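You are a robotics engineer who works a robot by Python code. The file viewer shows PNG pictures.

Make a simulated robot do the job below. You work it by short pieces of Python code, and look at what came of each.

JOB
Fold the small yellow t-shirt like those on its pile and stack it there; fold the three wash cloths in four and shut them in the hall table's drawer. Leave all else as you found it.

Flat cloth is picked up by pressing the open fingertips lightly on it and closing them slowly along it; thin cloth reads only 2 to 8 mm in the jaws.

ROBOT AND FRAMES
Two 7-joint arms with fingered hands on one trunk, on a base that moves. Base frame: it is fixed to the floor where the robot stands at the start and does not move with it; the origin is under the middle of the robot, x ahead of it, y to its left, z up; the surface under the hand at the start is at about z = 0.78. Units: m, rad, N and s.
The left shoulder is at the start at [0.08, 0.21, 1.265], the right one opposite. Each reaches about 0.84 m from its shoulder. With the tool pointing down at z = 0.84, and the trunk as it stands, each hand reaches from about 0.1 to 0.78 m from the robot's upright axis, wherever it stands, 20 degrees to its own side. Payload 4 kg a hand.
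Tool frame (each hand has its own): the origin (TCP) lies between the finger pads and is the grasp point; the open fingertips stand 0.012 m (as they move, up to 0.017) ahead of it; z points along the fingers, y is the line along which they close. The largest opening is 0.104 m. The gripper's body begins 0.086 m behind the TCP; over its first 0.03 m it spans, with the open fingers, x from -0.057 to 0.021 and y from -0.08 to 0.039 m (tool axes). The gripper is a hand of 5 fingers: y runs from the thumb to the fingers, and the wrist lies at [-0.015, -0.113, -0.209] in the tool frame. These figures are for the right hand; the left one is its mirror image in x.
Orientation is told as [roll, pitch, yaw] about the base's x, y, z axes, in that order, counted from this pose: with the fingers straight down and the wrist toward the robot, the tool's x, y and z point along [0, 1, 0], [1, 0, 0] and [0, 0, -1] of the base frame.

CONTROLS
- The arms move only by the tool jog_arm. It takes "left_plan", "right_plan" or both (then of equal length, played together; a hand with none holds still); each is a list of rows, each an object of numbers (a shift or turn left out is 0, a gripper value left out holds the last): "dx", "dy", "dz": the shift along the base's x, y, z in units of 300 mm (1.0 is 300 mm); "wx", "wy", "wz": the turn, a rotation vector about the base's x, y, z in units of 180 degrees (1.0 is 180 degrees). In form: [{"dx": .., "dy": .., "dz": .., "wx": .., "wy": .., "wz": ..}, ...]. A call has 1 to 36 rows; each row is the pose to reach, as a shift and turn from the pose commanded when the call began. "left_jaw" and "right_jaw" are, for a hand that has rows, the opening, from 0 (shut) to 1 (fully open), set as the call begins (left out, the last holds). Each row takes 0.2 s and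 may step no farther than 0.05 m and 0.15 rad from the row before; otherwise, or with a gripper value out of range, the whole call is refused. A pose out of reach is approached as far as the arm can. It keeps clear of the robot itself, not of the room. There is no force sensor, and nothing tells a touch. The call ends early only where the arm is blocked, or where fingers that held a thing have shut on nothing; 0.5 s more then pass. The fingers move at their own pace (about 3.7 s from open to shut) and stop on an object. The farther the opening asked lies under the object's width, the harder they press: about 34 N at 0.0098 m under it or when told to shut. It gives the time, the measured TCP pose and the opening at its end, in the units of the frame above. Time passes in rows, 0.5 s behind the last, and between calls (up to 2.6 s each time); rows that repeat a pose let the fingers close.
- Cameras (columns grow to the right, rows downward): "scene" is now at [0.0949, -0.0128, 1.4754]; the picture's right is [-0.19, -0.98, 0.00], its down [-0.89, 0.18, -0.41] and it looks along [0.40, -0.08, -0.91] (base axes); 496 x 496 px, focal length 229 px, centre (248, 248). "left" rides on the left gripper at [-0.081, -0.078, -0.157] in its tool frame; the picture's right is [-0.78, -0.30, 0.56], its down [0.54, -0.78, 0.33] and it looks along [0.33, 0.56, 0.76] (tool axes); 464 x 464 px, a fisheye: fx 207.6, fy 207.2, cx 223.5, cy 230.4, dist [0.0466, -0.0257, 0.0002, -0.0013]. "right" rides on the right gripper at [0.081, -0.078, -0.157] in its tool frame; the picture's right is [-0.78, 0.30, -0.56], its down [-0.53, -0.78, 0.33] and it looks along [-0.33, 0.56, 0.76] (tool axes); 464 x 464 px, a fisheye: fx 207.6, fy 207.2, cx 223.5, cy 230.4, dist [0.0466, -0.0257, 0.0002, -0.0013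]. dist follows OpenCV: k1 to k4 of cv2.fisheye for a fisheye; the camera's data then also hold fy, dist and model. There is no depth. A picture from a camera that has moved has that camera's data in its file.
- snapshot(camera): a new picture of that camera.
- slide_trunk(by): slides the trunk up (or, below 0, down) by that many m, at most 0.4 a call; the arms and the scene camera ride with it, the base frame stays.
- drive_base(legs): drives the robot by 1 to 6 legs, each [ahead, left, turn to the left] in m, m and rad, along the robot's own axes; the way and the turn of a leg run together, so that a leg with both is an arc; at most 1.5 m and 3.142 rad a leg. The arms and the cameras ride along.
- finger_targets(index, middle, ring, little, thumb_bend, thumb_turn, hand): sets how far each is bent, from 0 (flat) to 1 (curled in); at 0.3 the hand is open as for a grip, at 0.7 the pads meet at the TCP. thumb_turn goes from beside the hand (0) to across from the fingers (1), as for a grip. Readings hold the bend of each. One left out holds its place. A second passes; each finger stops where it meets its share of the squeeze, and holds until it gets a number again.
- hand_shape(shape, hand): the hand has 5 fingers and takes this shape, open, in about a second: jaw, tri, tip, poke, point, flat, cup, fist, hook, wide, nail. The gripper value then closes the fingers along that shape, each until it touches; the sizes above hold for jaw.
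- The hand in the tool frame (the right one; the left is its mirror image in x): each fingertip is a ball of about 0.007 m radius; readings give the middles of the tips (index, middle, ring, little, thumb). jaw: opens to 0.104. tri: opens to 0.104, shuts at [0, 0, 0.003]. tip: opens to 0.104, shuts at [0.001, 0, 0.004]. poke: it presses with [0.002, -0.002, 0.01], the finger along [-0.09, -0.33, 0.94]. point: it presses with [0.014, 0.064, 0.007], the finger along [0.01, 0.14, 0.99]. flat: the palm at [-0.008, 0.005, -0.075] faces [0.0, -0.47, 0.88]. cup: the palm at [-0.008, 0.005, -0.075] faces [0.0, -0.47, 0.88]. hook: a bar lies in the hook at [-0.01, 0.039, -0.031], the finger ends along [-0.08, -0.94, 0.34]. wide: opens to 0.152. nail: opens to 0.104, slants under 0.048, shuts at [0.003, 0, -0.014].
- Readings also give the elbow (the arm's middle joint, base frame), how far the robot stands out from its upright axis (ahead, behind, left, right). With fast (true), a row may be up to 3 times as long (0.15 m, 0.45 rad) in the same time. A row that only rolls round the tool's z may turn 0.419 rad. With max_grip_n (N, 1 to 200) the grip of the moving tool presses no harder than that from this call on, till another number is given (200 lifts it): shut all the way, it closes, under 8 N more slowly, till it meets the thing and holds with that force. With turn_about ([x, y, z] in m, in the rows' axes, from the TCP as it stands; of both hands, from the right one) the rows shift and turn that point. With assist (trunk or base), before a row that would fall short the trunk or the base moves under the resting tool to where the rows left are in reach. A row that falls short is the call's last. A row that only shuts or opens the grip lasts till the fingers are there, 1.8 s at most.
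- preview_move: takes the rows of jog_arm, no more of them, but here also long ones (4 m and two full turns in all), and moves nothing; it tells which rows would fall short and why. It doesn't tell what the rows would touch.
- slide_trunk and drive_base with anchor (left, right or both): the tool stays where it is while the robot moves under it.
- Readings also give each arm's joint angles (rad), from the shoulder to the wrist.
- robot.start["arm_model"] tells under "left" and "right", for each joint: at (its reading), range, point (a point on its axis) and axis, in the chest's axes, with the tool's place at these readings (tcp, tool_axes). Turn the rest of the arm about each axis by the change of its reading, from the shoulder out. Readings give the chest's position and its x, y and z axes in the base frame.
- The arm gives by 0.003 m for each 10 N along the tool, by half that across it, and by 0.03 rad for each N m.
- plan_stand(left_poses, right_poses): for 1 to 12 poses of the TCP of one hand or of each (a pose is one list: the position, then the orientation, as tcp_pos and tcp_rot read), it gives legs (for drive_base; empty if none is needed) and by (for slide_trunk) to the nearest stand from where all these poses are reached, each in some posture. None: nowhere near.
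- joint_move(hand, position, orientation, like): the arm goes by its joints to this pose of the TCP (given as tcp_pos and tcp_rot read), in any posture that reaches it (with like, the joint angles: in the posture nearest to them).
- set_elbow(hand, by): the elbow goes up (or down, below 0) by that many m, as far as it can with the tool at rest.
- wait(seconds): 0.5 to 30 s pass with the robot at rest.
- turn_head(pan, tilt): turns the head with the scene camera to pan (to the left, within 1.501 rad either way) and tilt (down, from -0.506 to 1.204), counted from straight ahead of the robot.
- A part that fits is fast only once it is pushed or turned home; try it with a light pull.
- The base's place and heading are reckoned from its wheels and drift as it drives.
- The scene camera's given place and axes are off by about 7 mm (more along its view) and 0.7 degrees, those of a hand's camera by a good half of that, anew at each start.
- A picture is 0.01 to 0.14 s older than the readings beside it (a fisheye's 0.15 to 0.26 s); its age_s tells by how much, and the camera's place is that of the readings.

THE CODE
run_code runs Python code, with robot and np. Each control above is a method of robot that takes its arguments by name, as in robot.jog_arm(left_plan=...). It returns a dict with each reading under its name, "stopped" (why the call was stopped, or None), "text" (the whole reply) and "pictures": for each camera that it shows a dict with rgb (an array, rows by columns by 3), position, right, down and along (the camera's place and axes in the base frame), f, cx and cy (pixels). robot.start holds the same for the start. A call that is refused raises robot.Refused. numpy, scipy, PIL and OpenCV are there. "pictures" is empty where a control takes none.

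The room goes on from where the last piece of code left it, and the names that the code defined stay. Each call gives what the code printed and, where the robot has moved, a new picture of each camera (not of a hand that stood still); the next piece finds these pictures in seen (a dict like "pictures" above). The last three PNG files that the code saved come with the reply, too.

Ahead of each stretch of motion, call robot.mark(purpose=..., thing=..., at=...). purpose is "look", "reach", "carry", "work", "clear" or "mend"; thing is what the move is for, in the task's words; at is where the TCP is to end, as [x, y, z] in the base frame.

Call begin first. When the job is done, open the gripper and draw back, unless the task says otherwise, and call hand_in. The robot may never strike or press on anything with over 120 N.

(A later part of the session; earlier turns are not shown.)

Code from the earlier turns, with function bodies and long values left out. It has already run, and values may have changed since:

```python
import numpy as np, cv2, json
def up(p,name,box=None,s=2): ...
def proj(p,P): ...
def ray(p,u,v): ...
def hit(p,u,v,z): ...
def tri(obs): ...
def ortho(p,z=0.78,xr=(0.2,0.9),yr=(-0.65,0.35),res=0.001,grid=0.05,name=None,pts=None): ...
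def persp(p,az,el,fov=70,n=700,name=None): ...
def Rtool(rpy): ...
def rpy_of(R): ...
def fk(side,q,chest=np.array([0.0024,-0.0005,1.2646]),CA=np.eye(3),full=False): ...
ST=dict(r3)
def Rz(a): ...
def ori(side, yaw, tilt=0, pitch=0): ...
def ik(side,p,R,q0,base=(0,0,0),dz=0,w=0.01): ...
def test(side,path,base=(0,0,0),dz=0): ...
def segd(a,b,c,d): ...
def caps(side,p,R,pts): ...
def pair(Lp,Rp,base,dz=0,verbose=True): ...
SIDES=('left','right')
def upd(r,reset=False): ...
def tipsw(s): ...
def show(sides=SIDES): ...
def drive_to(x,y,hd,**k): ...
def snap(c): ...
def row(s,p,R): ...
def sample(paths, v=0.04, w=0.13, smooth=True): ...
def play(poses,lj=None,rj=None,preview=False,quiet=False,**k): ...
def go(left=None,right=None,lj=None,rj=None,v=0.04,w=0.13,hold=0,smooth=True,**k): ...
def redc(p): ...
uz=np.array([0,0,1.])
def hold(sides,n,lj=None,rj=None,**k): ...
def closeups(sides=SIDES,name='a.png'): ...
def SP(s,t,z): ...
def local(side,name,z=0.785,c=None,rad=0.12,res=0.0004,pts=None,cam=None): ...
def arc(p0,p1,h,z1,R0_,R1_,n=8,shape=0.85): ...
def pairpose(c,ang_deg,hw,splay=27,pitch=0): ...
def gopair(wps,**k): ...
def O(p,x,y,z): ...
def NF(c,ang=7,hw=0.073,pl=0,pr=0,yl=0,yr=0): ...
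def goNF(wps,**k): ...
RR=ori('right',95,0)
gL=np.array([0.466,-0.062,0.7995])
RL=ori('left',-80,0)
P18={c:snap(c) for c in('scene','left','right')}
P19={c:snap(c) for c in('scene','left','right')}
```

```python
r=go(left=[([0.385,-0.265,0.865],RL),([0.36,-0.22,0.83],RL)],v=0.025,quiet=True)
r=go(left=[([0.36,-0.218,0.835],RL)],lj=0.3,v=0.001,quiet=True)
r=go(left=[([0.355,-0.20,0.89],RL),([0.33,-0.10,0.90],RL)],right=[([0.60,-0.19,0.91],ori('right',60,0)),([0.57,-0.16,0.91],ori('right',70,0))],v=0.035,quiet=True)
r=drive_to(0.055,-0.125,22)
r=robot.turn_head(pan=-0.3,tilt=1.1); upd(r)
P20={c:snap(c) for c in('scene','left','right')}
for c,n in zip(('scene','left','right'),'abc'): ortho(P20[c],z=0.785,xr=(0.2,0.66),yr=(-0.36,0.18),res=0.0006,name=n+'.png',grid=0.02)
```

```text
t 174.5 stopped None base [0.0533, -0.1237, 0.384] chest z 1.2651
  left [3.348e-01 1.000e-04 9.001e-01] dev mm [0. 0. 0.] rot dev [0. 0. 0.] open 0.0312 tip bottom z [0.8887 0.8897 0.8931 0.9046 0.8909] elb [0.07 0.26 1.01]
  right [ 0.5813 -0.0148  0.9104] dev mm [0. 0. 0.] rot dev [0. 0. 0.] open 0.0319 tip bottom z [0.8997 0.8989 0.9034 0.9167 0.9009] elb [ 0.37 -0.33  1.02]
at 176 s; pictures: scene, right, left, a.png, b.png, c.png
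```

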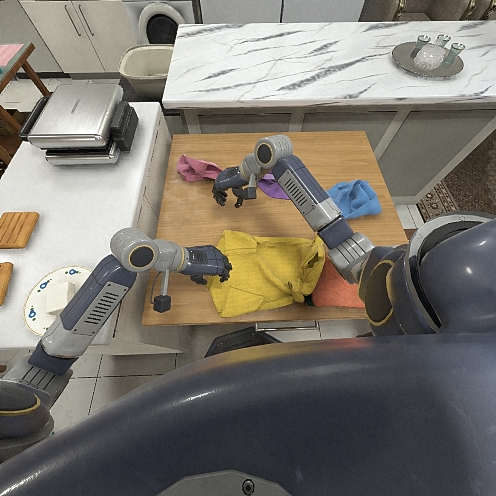

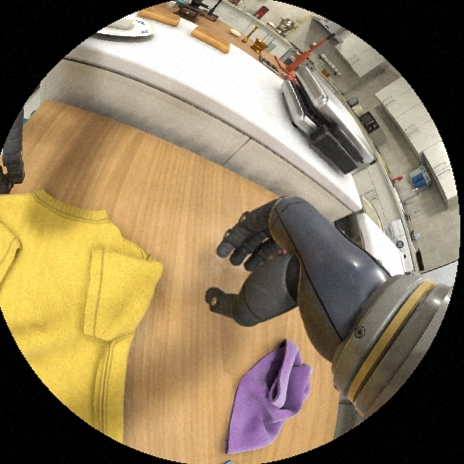

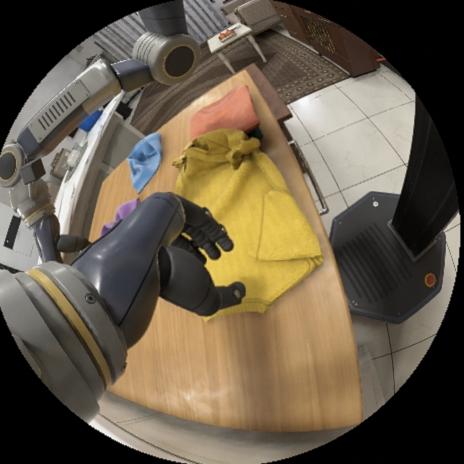

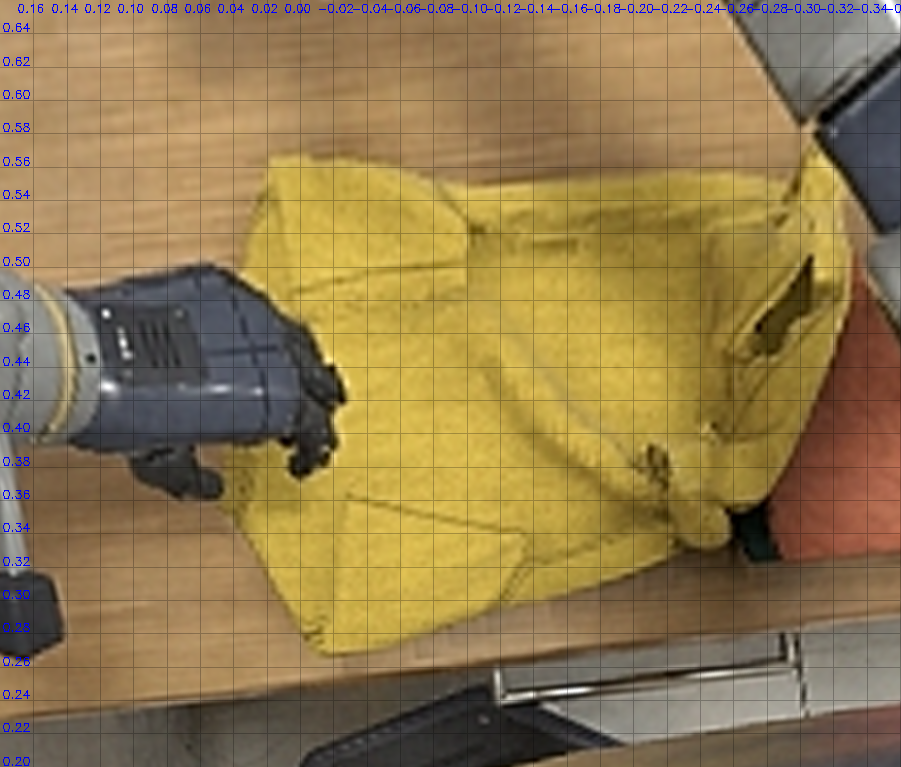

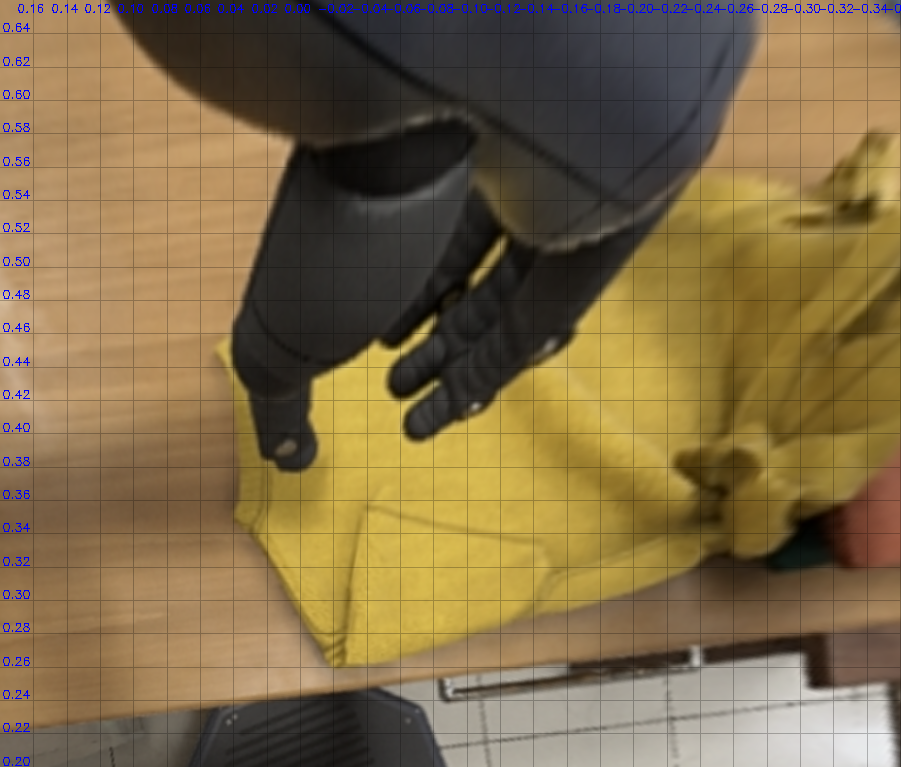

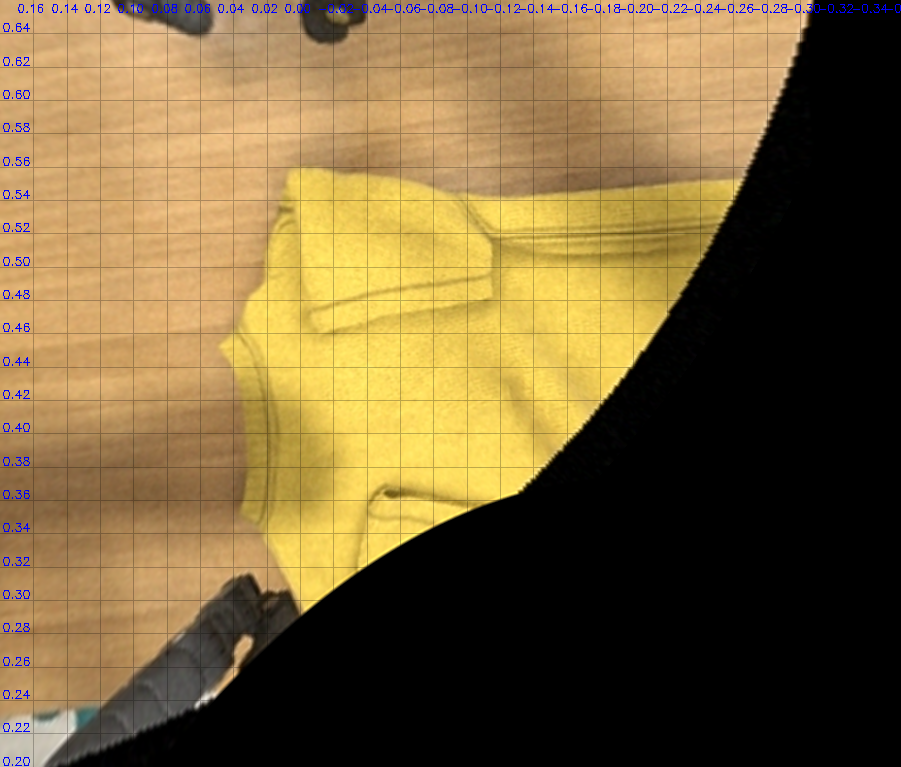

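```python
RL=ori('left',-80,0,-2); RR=ori('right',92,0,2)
gL=np.array([0.290,-0.018,0.7905]); gR=np.array([0.533,-0.003,0.7905])
robot.mark(purpose="mend",thing="small yellow t-shirt",at=list(gR))
r=go(left=[(gL+0.03*uz,RL),(gL,RL)],right=[(gR+0.03*uz,RR),(gR,RR)],v=[0.03,0.01])
r=hold(SIDES,2,0,0); closeups()
HW=0.123
UP=[dict(c=[0.412,-0.012,0.82],ang=4,hw=HW),dict(c=[0.44,-0.12,1.0],ang=4,hw=HW,pl=15,pr=10),dict(c=[0.49,-0.265,1.235],ang=5,hw=HW,pl=35,pr=25,yl=10,yr=-10)]
DN=[dict(c=[0.489,-0.245,1.195],ang=5,hw=HW,pl=33,pr=25,yl=10,yr=-10),dict(c=[0.482,-0.17,1.14],ang=5,hw=HW,pl=28,pr=22,yl=10,yr=-10),dict(c=[0.453,0.165,0.803],ang=5,hw=HW,pl=-10,pr=15,yl=15,yr=-10)]
r=goNF(UP+DN,preview=True)
```

```text
t 177.5 stopped None base [0.0533, -0.1239, 0.382] chest z 1.2655
  left [ 0.29   -0.0199  0.7945] dev mm [ 0.  -1.9  4. ] rot dev [-0.008 -0.006 -0.002] open 0.0312 tip bottom z [0.7843 0.7834 0.7871 0.7987 0.7859] elb [0.04 0.26 1.01]
  right [ 0.5334 -0.0042  0.7939] dev mm [ 0.4 -1.2  3.4] rot dev [-0.002 -0.002 -0.002] open 0.0283 tip bottom z [0.7847 0.7837 0.7882 0.8004 0.7841] elb [ 0.32 -0.32  0.99]
t 180.1 stopped None base [0.0534, -0.1238, 0.382] chest z 1.2652
  left [ 0.2904 -0.0204  0.7939] dev mm [ 0.4 -2.4  3.4] rot dev [-0.003 -0.004  0.   ] open 0.0 tip bottom z [0.7829 0.7836 0.7873 0.7983 0.7872] elb [0.04 0.26 1.01]
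  right [ 0.5333 -0.0031  0.7928] dev mm [ 0.3 -0.1  2.3] rot dev [ 0.005 -0.002 -0.002] open 0.0036 tip bottom z [0.7812 0.7817 0.7858 0.7995 0.7881] elb [ 0.32 -0.32  0.99]
31 rows: every row is in reach
left fingertips at the last pose, as now bent (base frame): [[0.324, 0.15, 0.799], [0.342, 0.158, 0.8], [0.357, 0.163, 0.803], [0.372, 0.164, 0.814], [0.335, 0.148, 0.802]]
right fingertips at the last pose, as now bent (base frame): [[0.57, 0.187, 0.801], [0.59, 0.183, 0.8], [0.603, 0.174, 0.803], [0.619, 0.17, 0.817], [0.577, 0.176, 0.805]]
at 181 s; pictures: scene, right, left, a.png
```

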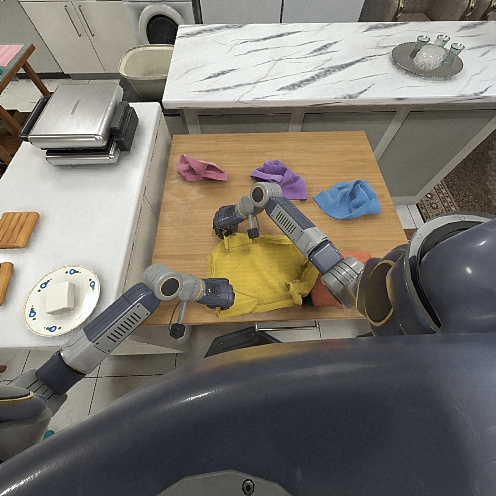

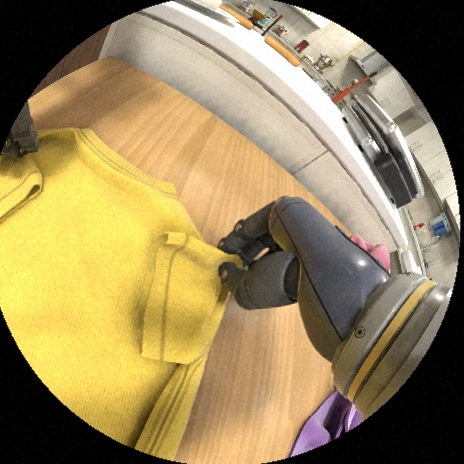

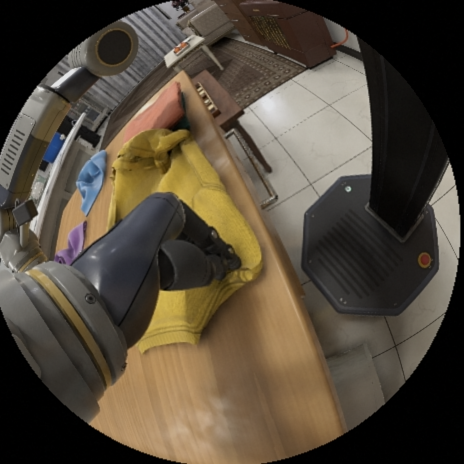

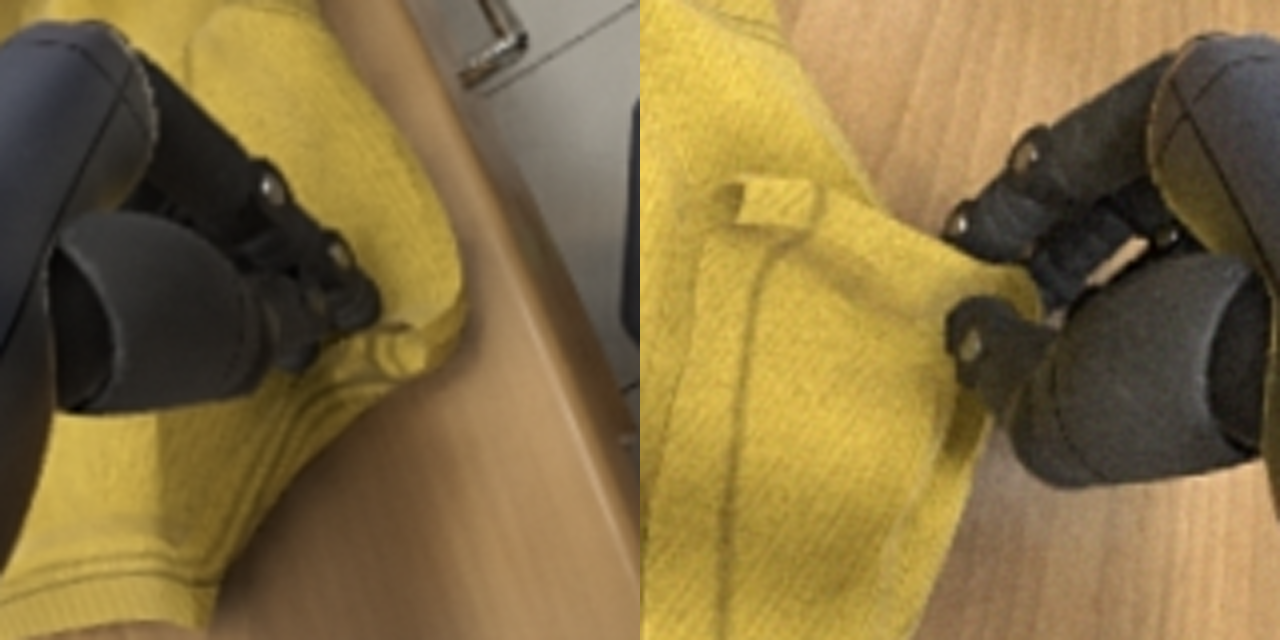

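```python
for s in SIDES: print(ST[s+'_fingertips'],ST[s+'_bend'])
r=goNF([UP[0],dict(c=[0.425,-0.06,0.91],ang=4,hw=HW,pl=8,pr=5)],v=[0.01,0.022])
for s in SIDES: print(ST[s+'_fingertips'],ST[s+'_bend'])
```

```text
[[-0.0064, 0.0021, 0.0039], [0.0119, 0.0001, 0.0033], [0.028, -0.0002, -0.0003], [0.0428, 0.0021, -0.0113], [0.0021, 0.0058, -0.0005]] [0.7, 0.72, 0.72, 0.72, 0.7, 1.0]
[[0.0082, 0.0113, 0.005], [-0.0111, 0.0111, 0.0046], [-0.0274, 0.0042, 0.0002], [-0.043, 0.0058, -0.0134], [-0.0007, 0.0022, -0.0022]] [0.66, 0.66, 0.71, 0.71, 0.71, 1.0]
t 183.5 stopped None base [0.0534, -0.1239, 0.382] chest z 1.2653
  left [ 0.3026 -0.0693  0.9101] dev mm [ 0.3 -0.7  0.1] rot dev [-0.003 -0.    -0.003] open 0.0 tip bottom z [0.8989 0.8999 0.903  0.9156 0.9063] elb [0.08 0.25 1.  ]
  right [ 0.5484 -0.0529  0.9099] dev mm [ 0.7 -1.5 -0.1] rot dev [-0.003 -0.002 -0.004] open 0.001 tip bottom z [0.8989 0.8983 0.9026 0.9159 0.9053] elb [ 0.34 -0.35  1.  ]
[[-0.0087, 0.0011, 0.0044], [0.0118, -0.0006, 0.0031], [0.0279, 0.0039, 0.0007], [0.043, 0.0054, -0.0119], [0.0009, 0.0023, -0.0029]] [0.7, 0.72, 0.71, 0.71, 0.75, 1.0]
[[0.0091, 0.0113, 0.0049], [-0.0082, 0.0116, 0.0056], [-0.027, 0.0022, 0.0005], [-0.0429, 0.0048, -0.0126], [0.0006, 0.0026, -0.0022]] [0.65, 0.66, 0.71, 0.71, 0.73, 1.0]
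at 184 s; pictures: scene, right, left
```

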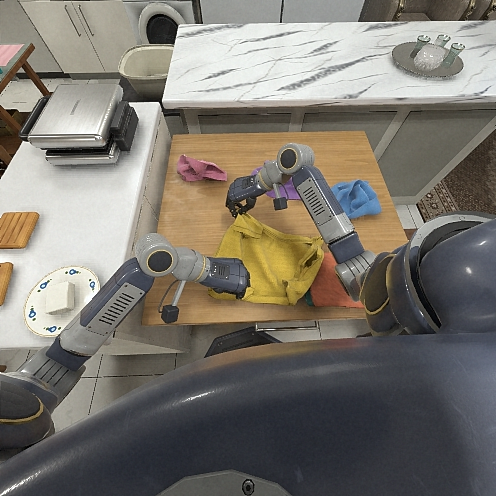

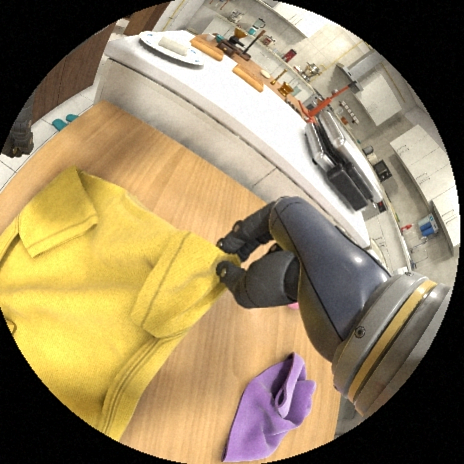

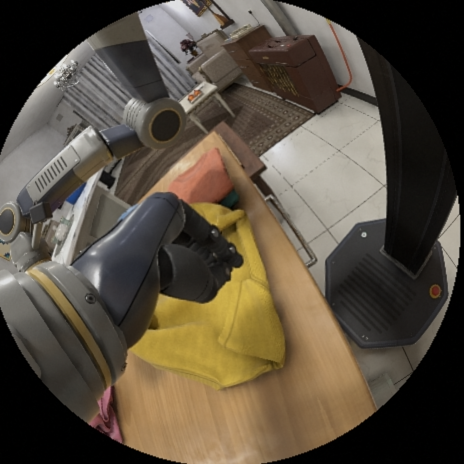

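```python
r=go(left=[([0.295,-0.05,0.84],ori('left',-80,0,0))],lj=0.42,v=0.012,hold=2)
p=local('left','a.png',z=0.785,rad=0.12,c=[0.33,-0.05])
ortho(snap('right'),z=0.785,xr=(0.21,0.45),yr=(-0.17,0.07),res=0.0004,name='b.png',grid=0.02,pts=tipsw('left'))
print(ST['left_fingertips'])
```

```text
t 185.8 stopped None base [0.0534, -0.1238, 0.382] chest z 1.2654
  left [ 0.2951 -0.0504  0.8397] dev mm [ 0.1 -0.4 -0.3] rot dev [-0.005  0.003 -0.004] open 0.0432 tip bottom z [0.8289 0.8286 0.8327 0.8448 0.8299] elb [0.06 0.25 1.  ]
[[-0.0059, 0.0289, 0.0039], [0.0111, 0.0285, 0.0042], [0.0283, 0.0288, 0.0], [0.0424, 0.0304, -0.0121], [-0.0007, -0.0306, 0.0027]]
at 186 s; pictures: scene, left, a.png, b.png
```

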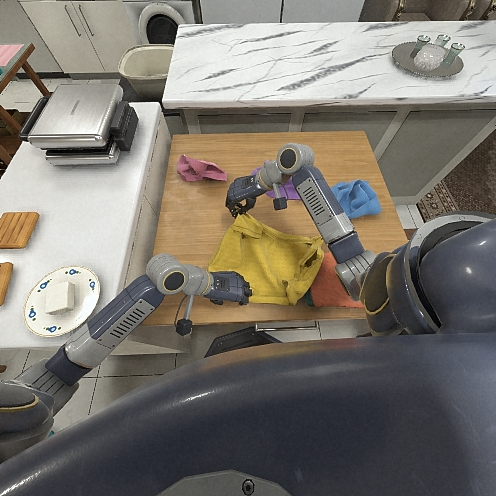

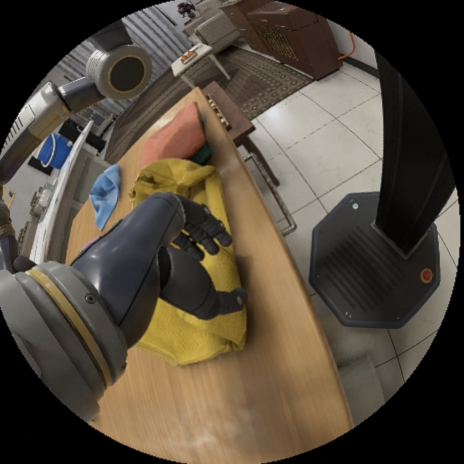

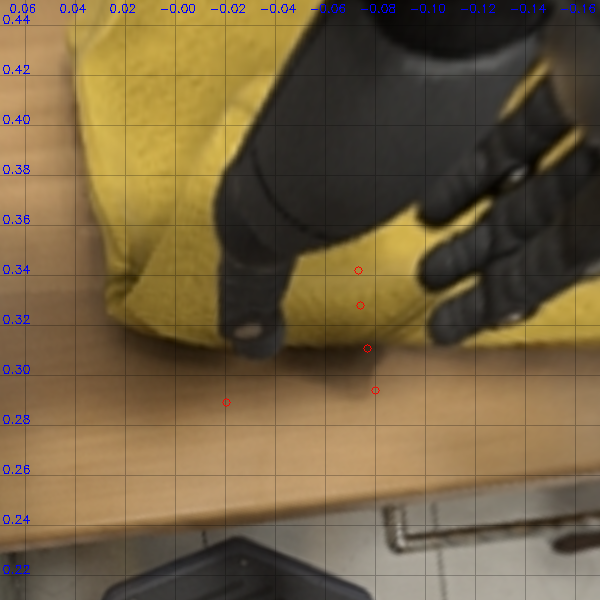

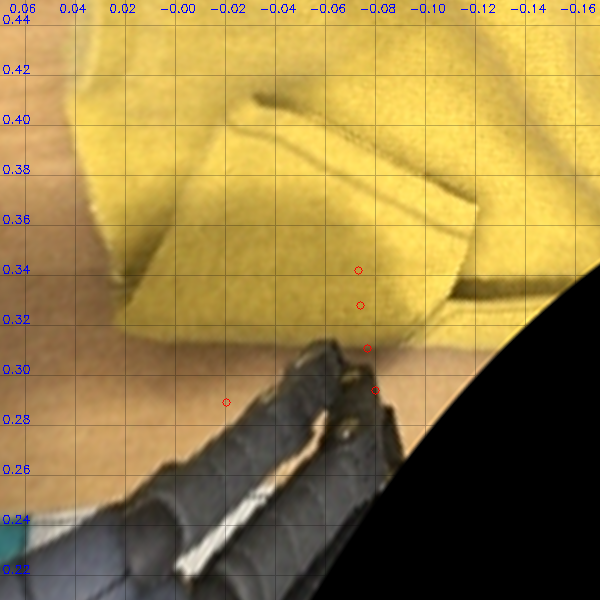

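```python
RL=ori('left',-82,0,0); gL=np.array([0.342,-0.011,0.7905])
r=go(left=[(gL+0.025*uz,RL),(gL,RL)],v=[0.025,0.009])
r=hold(['left'],2,lj=0); print(ST['left_fingertips'])
HW=0.118
r=goNF([dict(c=[0.445,-0.035,0.865],ang=-8,hw=0.112,yl=12,yr=10,pr=5)],preview=False,v=0.015) if False else go(left=[(gL+0.025*uz,RL),([0.312,-0.07,0.91],ori('left',-84,0,8))],v=[0.01,0.02])
print(ST['left_fingertips'])
```

```text
t 187.5 stopped None base [0.0534, -0.1238, 0.382] chest z 1.2651
  left [ 0.3423 -0.0123  0.794 ] dev mm [ 0.3 -1.3  3.5] rot dev [-0.011 -0.005  0.003] open 0.0434 tip bottom z [0.7833 0.7835 0.7874 0.7996 0.7839] elb [0.08 0.25 1.  ]
t 190.1 stopped None base [0.0534, -0.1238, 0.382] chest z 1.2648
  left [ 0.3423 -0.0127  0.794 ] dev mm [ 0.3 -1.7  3.5] rot dev [-0.011 -0.006  0.002] open 0.0031 tip bottom z [0.7839 0.783  0.7868 0.7988 0.7848] elb [0.08 0.25 1.  ]
[[0.0002, 0.0134, 0.0033], [0.0121, 0.0096, 0.0042], [0.0278, 0.006, 0.0004], [0.0424, 0.0082, -0.0115], [0.0017, -0.0035, 0.0022]]
t 192.5 stopped None base [0.0534, -0.1239, 0.382] chest z 1.2648
  left [ 0.312  -0.0707  0.9099] dev mm [ 0.  -0.7 -0.1] rot dev [-0.001  0.002 -0.   ] open 0.0026 tip bottom z [0.9015 0.9001 0.9033 0.9153 0.8999] elb [0.09 0.25 1.  ]
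[[0.0002, 0.0134, 0.0033], [0.0121, 0.0096, 0.0042], [0.0278, 0.006, 0.0004], [0.0424, 0.0082, -0.0115], [0.0005, -0.0038, 0.0025]]
at 193 s; pictures: scene, left
```

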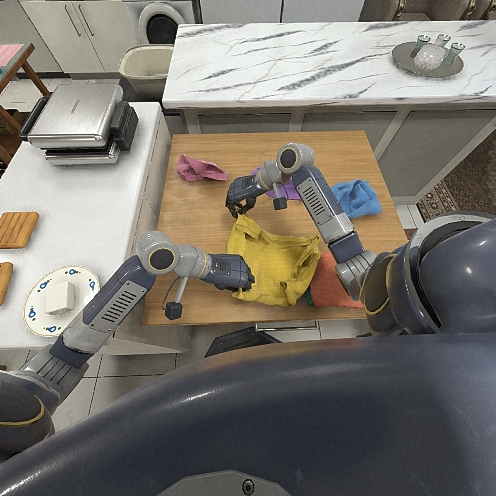

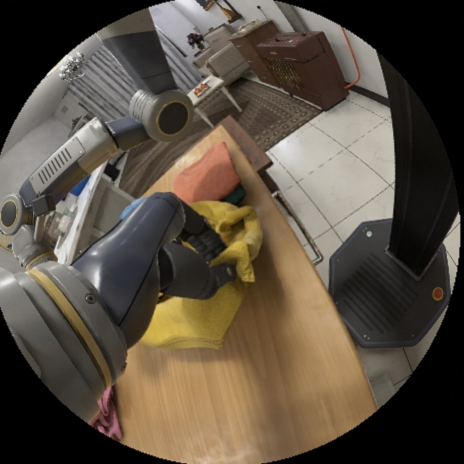

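```python
HW=0.122
for w in UP+DN: w['hw']=HW
r=goNF(UP[1:],v=0.025,hold=3)
P21={c:snap(c) for c in('scene','left','right')}
```

```text
t 198.6 stopped None base [0.0534, -0.1239, 0.382] chest z 1.2651
  left [ 0.3688 -0.2762  1.2351] dev mm [ 0.3 -0.6  0.1] rot dev [-0.002  0.001 -0.003] open 0.0024 tip bottom z [1.2331 1.2308 1.2312 1.2417 1.2248] elb [0.32 0.15 1.13]
  right [ 0.6125 -0.2556  1.2345] dev mm [ 1.  -1.2 -0.5] rot dev [ 0.002 -0.     0.001] open 0.0007 tip bottom z [1.2279 1.2273 1.228  1.2409 1.2306] elb [ 0.41 -0.48  1.15]
at 199 s; pictures: scene, right, left
```

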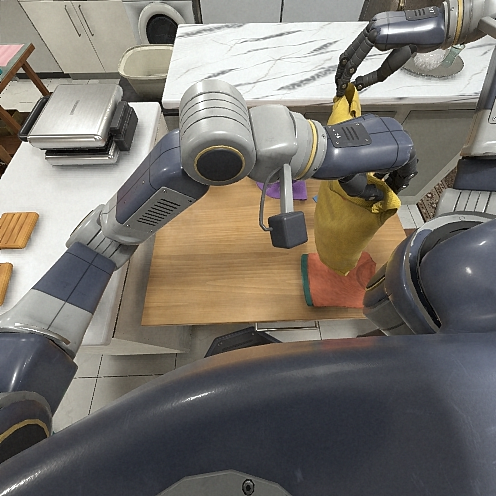

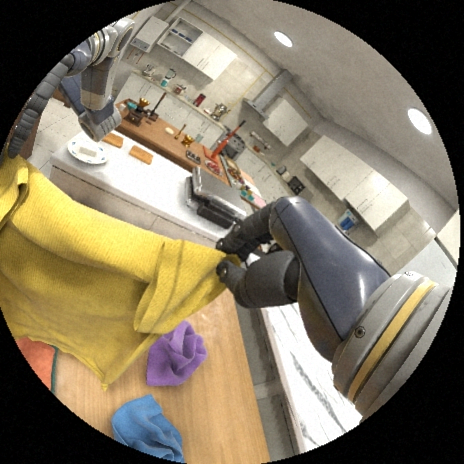

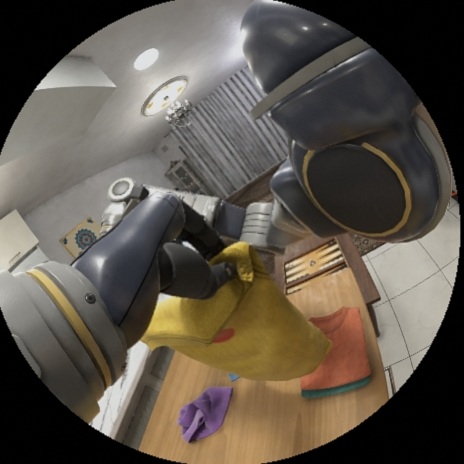

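```python
up(P21['right'],'a.png',(0,140,270,410),3.6)
up(P21['left'],'b.png',(130,220,360,400),4.3)
up(P21['scene'],'c.png',(290,60,430,290),4.3)
```

```text
at 199 s; pictures: a.png, b.png, c.png
```

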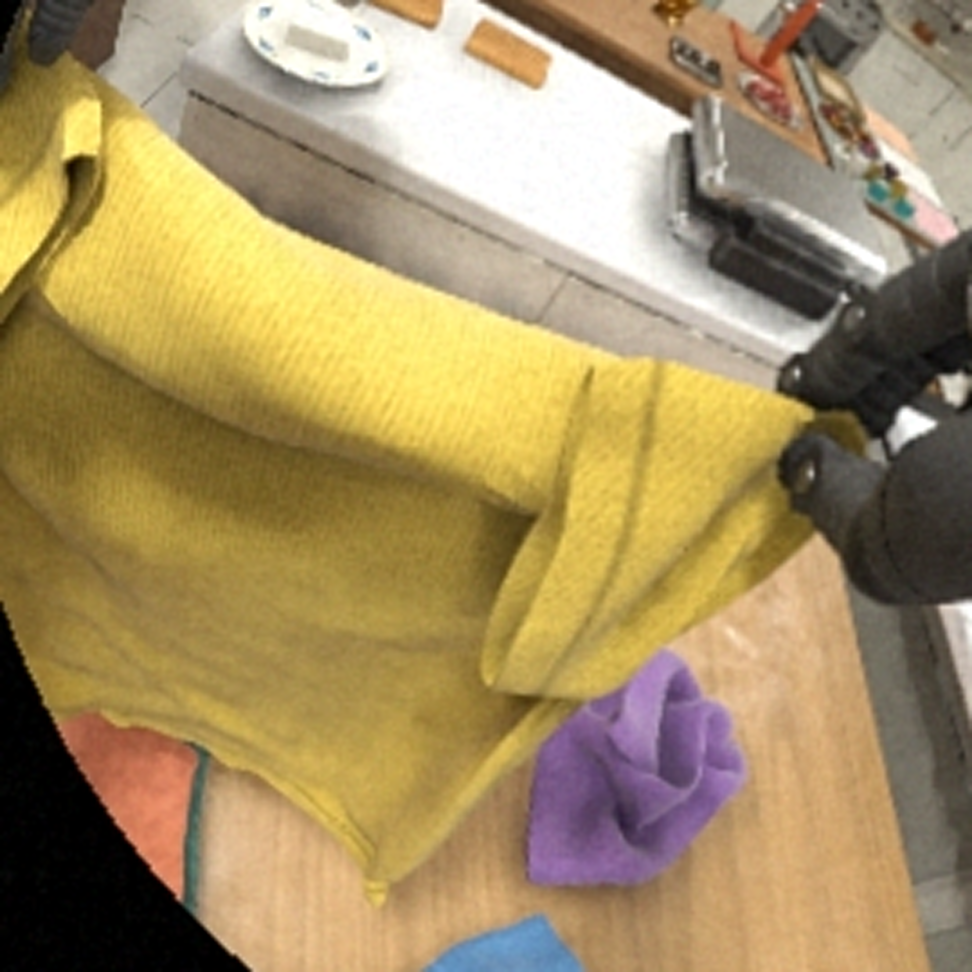

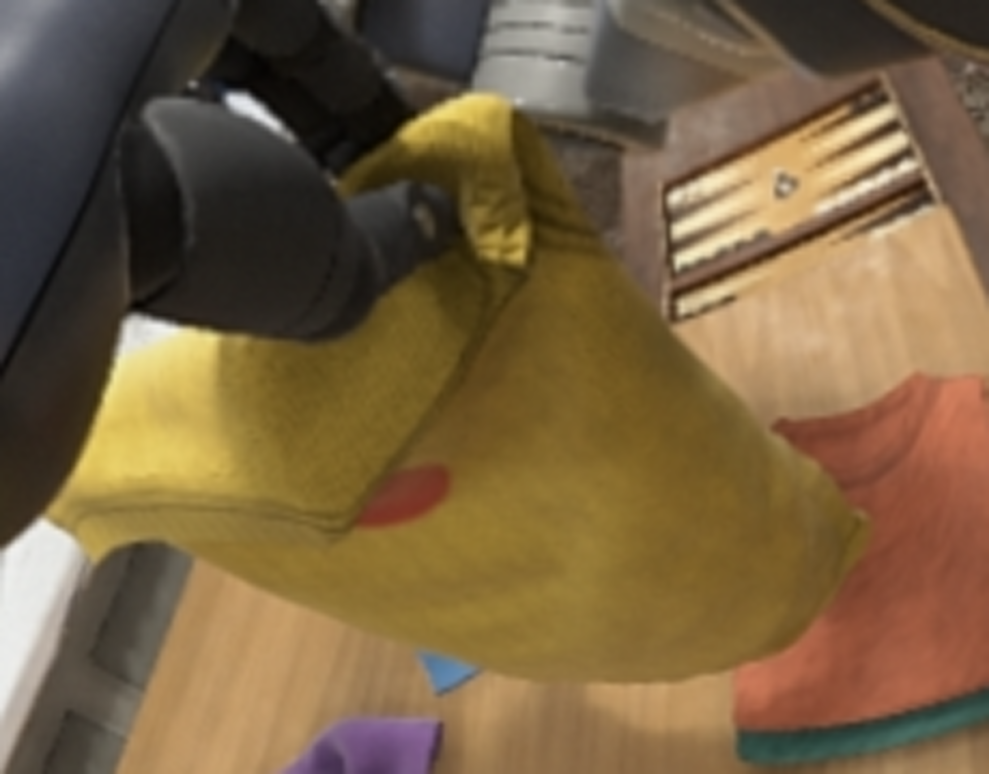

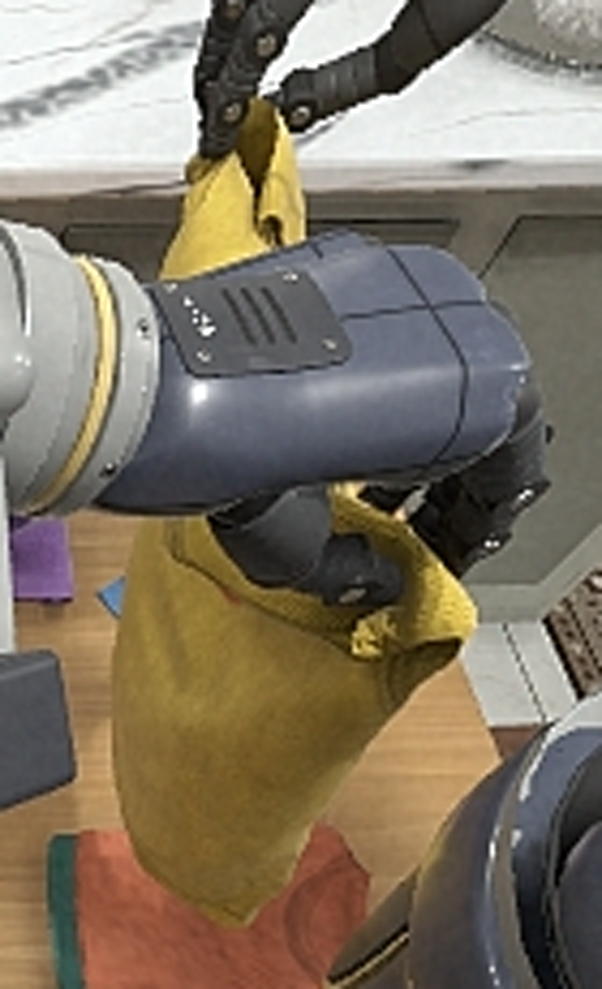

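```python
HW=0.126
DN=[dict(c=[0.487,-0.225,1.17],ang=5,hw=HW,pl=30,pr=25,yl=10,yr=-10),dict(c=[0.481,-0.15,1.115],ang=5,hw=HW,pl=25,pr=22,yl=10,yr=-10),
    dict(c=[0.462,0.07,0.925],ang=5,hw=HW,pl=12,pr=10,yl=12,yr=-10),dict(c=[0.454,0.16,0.875],ang=5,hw=HW,pl=10,pr=0,yl=15,yr=-10)]
r=goNF(DN,v=0.021)
P22={c:snap(c) for c in('scene','left','right')}
up(P22['left'],'a.png',(110,170,370,430),3.6); up(P22['right'],'b.png',(0,130,280,410),3.4)
```

```text
t 206.0 stopped None base [0.0534, -0.1238, 0.382] chest z 1.2647
  left [0.3278 0.1502 0.8751] dev mm [-0.7  1.2  0.1] rot dev [ 0.003  0.001 -0.   ] open 0.0024 tip bottom z [0.8674 0.8659 0.8687 0.8811 0.8659] elb [0.01 0.22 0.99]
  right [0.5798 0.1703 0.8743] dev mm [ 0.3 -0.7 -0.7] rot dev [ 0.004 -0.006 -0.006] open 0.0007 tip bottom z [0.8624 0.8618 0.8669 0.8801 0.8695] elb [ 0.44 -0.21  1.09]
at 206 s; pictures: scene, right, left, a.png, b.png
```

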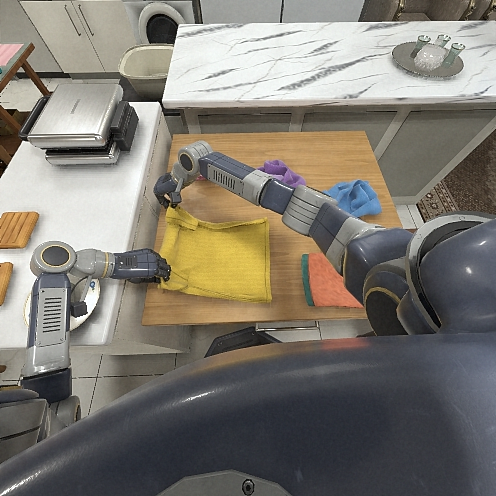

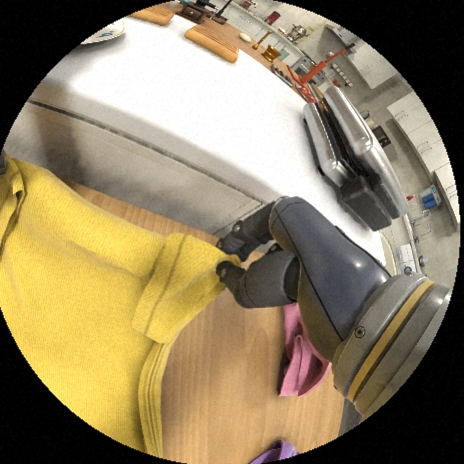

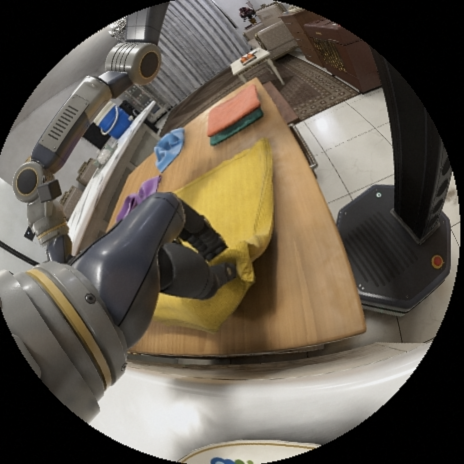

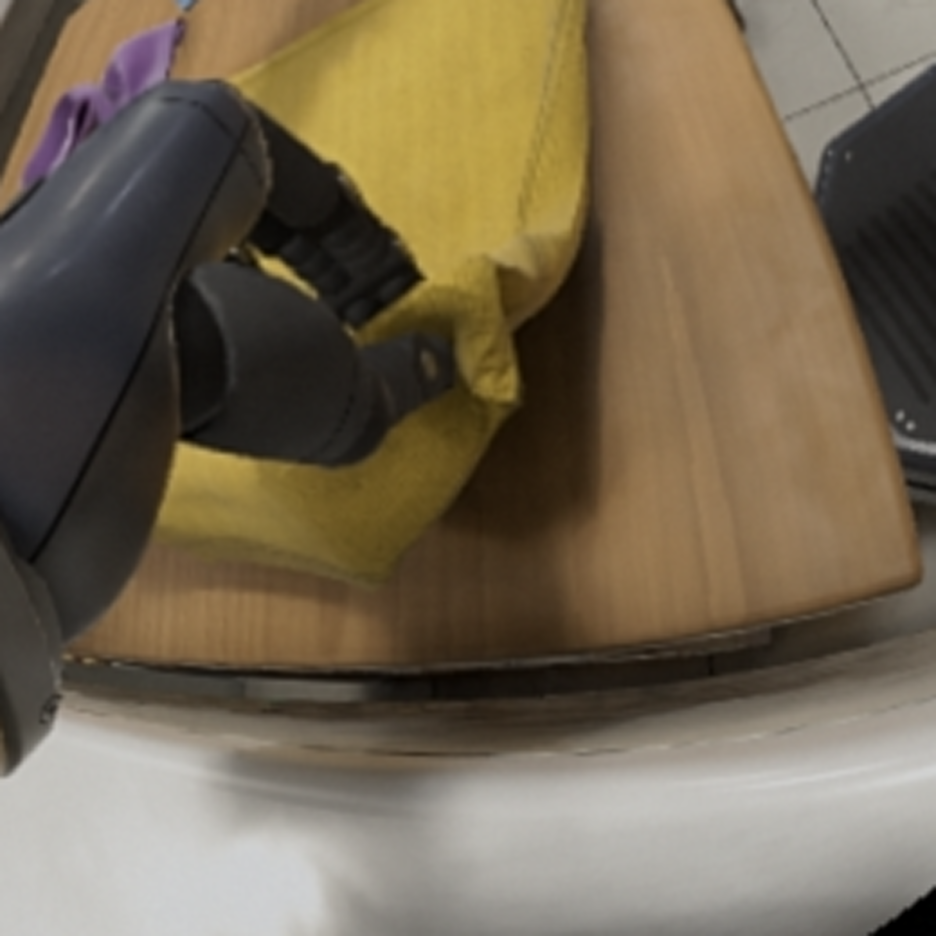

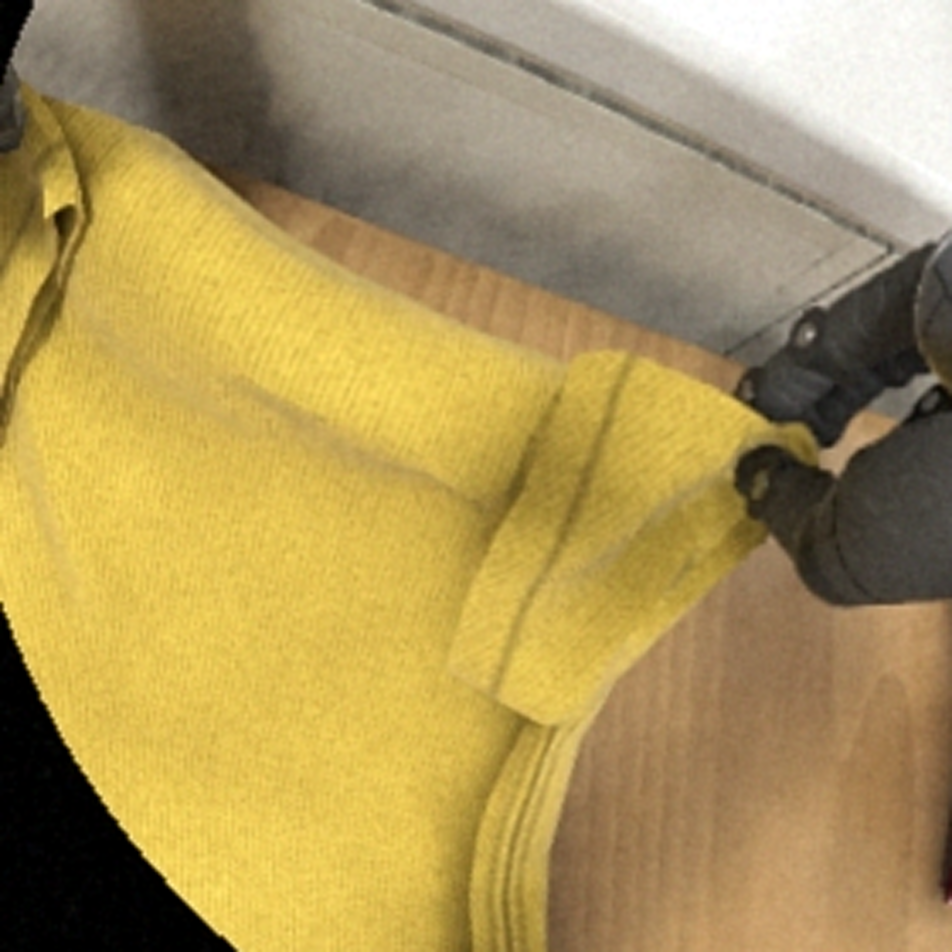

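```python
p=P22['left']; d=ray(p,215,332.5); o=p['position']
for x in (0.37,0.385,0.40): print(o+d*(x-o[0])/d[0])
ortho(P22['scene'],z=0.783,xr=(0.22,0.70),yr=(-0.32,0.26),res=0.0007,name='a.png',grid=0.02)
```

```text
[0.37       0.20576289 0.83193699]
[0.385      0.20435913 0.81373892]
[0.4        0.20295536 0.79554084]
at 206 s; pictures: a.png
```

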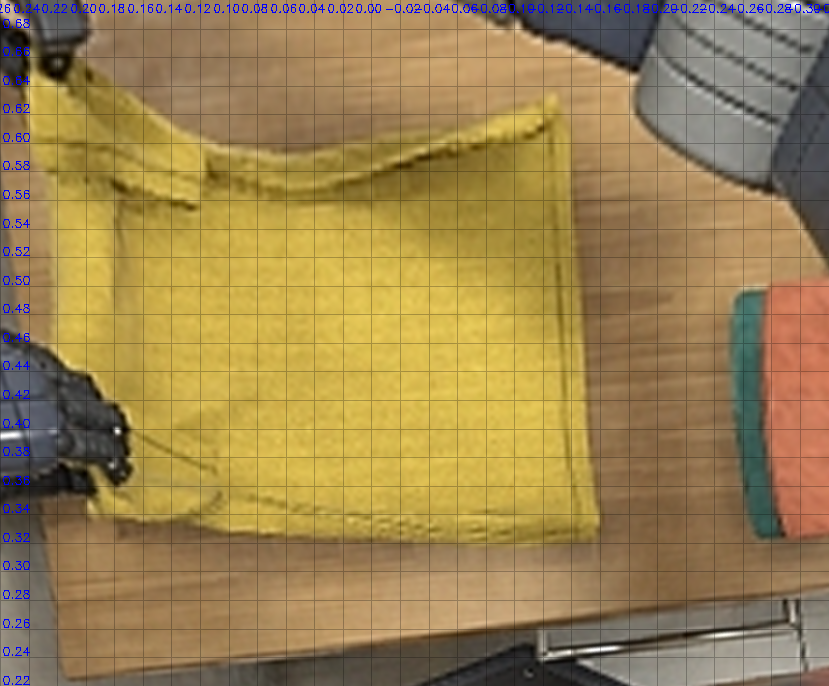

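```python
W=[dict(c=[0.455,0.152,0.848],ang=5,hw=HW,pl=5,pr=0,yl=15,yr=-10),dict(c=[0.457,0.125,0.82],ang=5,hw=HW,pl=0,pr=0,yl=15,yr=-10),dict(c=[0.458,0.11,0.804],ang=5,hw=HW,pl=0,pr=0,yl=15,yr=-10)]
r=goNF(W,v=0.009)
up(snap('left'),'a.png',(110,170,370,430),3.6)
```

```text
t 208.6 stopped None base [0.0534, -0.1238, 0.382] chest z 1.2652
  left [0.3321 0.1004 0.8052] dev mm [-0.4  1.4  1.2] rot dev [-0.002 -0.004 -0.003] open 0.0024 tip bottom z [0.7951 0.7942 0.7979 0.8104 0.7966] elb [0.01 0.19 0.98]
  right [0.5835 0.1198 0.8035] dev mm [-0.  -1.2 -0.5] rot dev [-0.004  0.     0.   ] open 0.0007 tip bottom z [0.7916 0.7909 0.796  0.8091 0.7987] elb [ 0.42 -0.24  1.06]
at 209 s; pictures: scene, right, left, a.png
```

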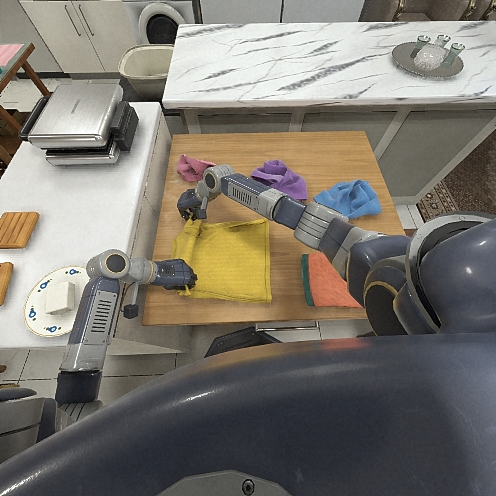

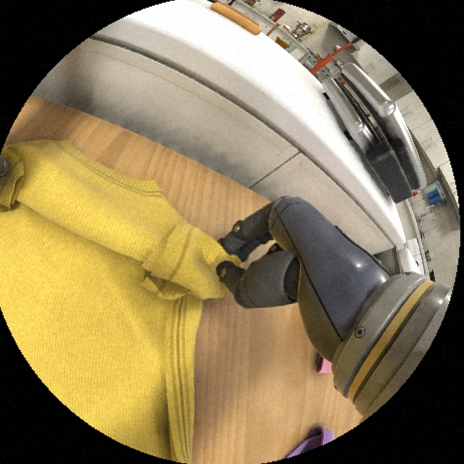

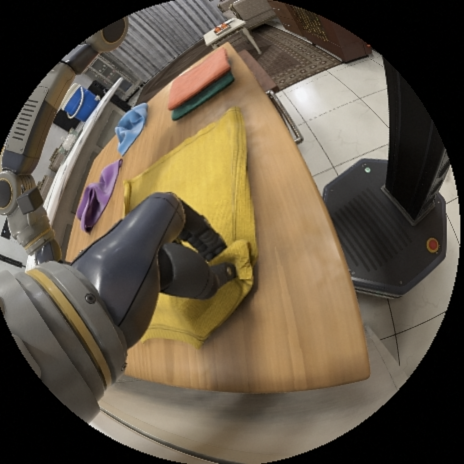

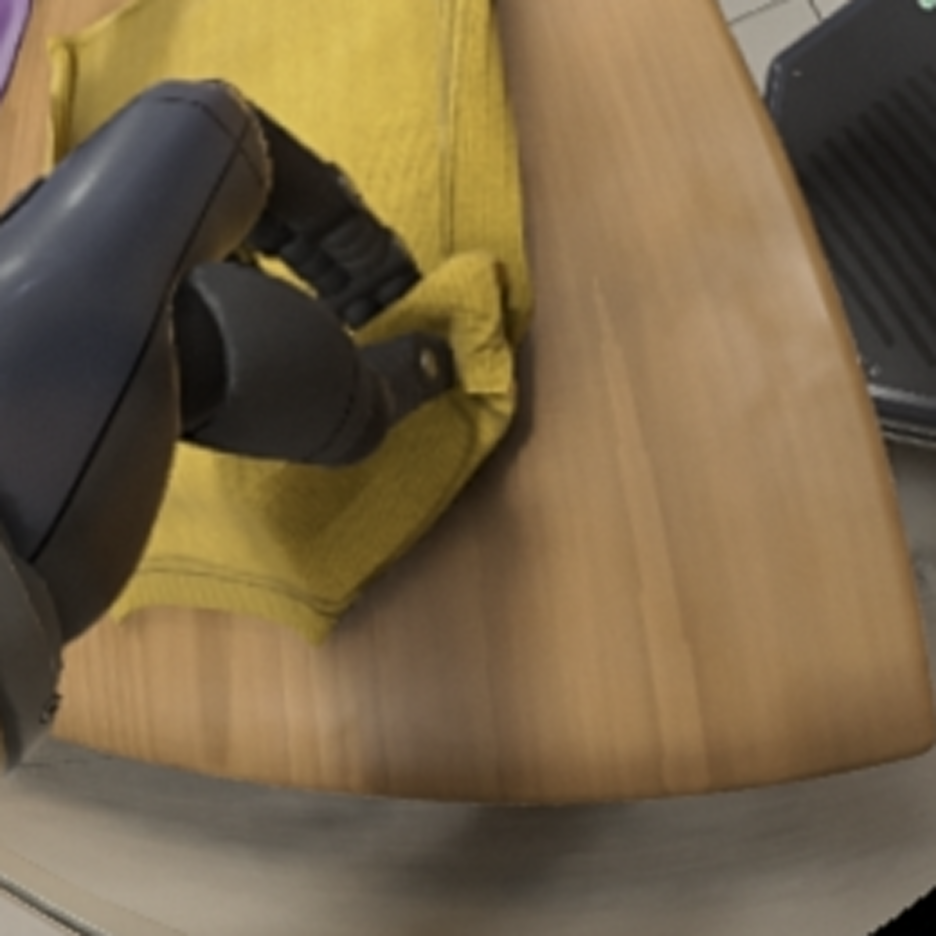

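```python
r=goNF([dict(c=[0.458,0.11,0.81],ang=5,hw=HW,yl=15,yr=-10)],lj=0.36,rj=0.36,v=0.001,quiet=True)
RL=ori('left',-82,0); RR=ori('right',90,0)
r=go(left=[([0.333,0.098,0.865],None),([0.33,-0.05,0.875],RL),([0.328,-0.128,0.84],RL)],right=[([0.584,0.118,0.865],None),([0.60,-0.03,0.875],RR),([0.60,-0.105,0.84],RR)],v=[0.02,0.04,0.03])
P23={c:snap(c) for c in('scene','left','right')}
ortho(P23['scene'],z=0.785,xr=(0.22,0.70),yr=(-0.32,0.26),res=0.0007,name='a.png',grid=0.02)
local('left','b.png',rad=0.1,res=0.00035); local('right','c.png',rad=0.1,res=0.00035)
```

```text
t 214.3 stopped None base [0.0534, -0.1239, 0.382] chest z 1.2649
  left [ 0.3276 -0.1298  0.8401] dev mm [-0.4 -1.8  0.1] rot dev [ 0.    -0.002 -0.002] open 0.0384 tip bottom z [0.8289 0.8291 0.8331 0.8452 0.8293] elb [0.11 0.18 0.98]
  right [ 0.6006 -0.1066  0.8395] dev mm [ 0.6 -1.6 -0.5] rot dev [-0.002  0.002  0.   ] open 0.0382 tip bottom z [0.8287 0.8278 0.8316 0.844  0.8294] elb [ 0.36 -0.38  1.03]
at 214 s; pictures: scene, right, left, a.png, b.png, c.png
```

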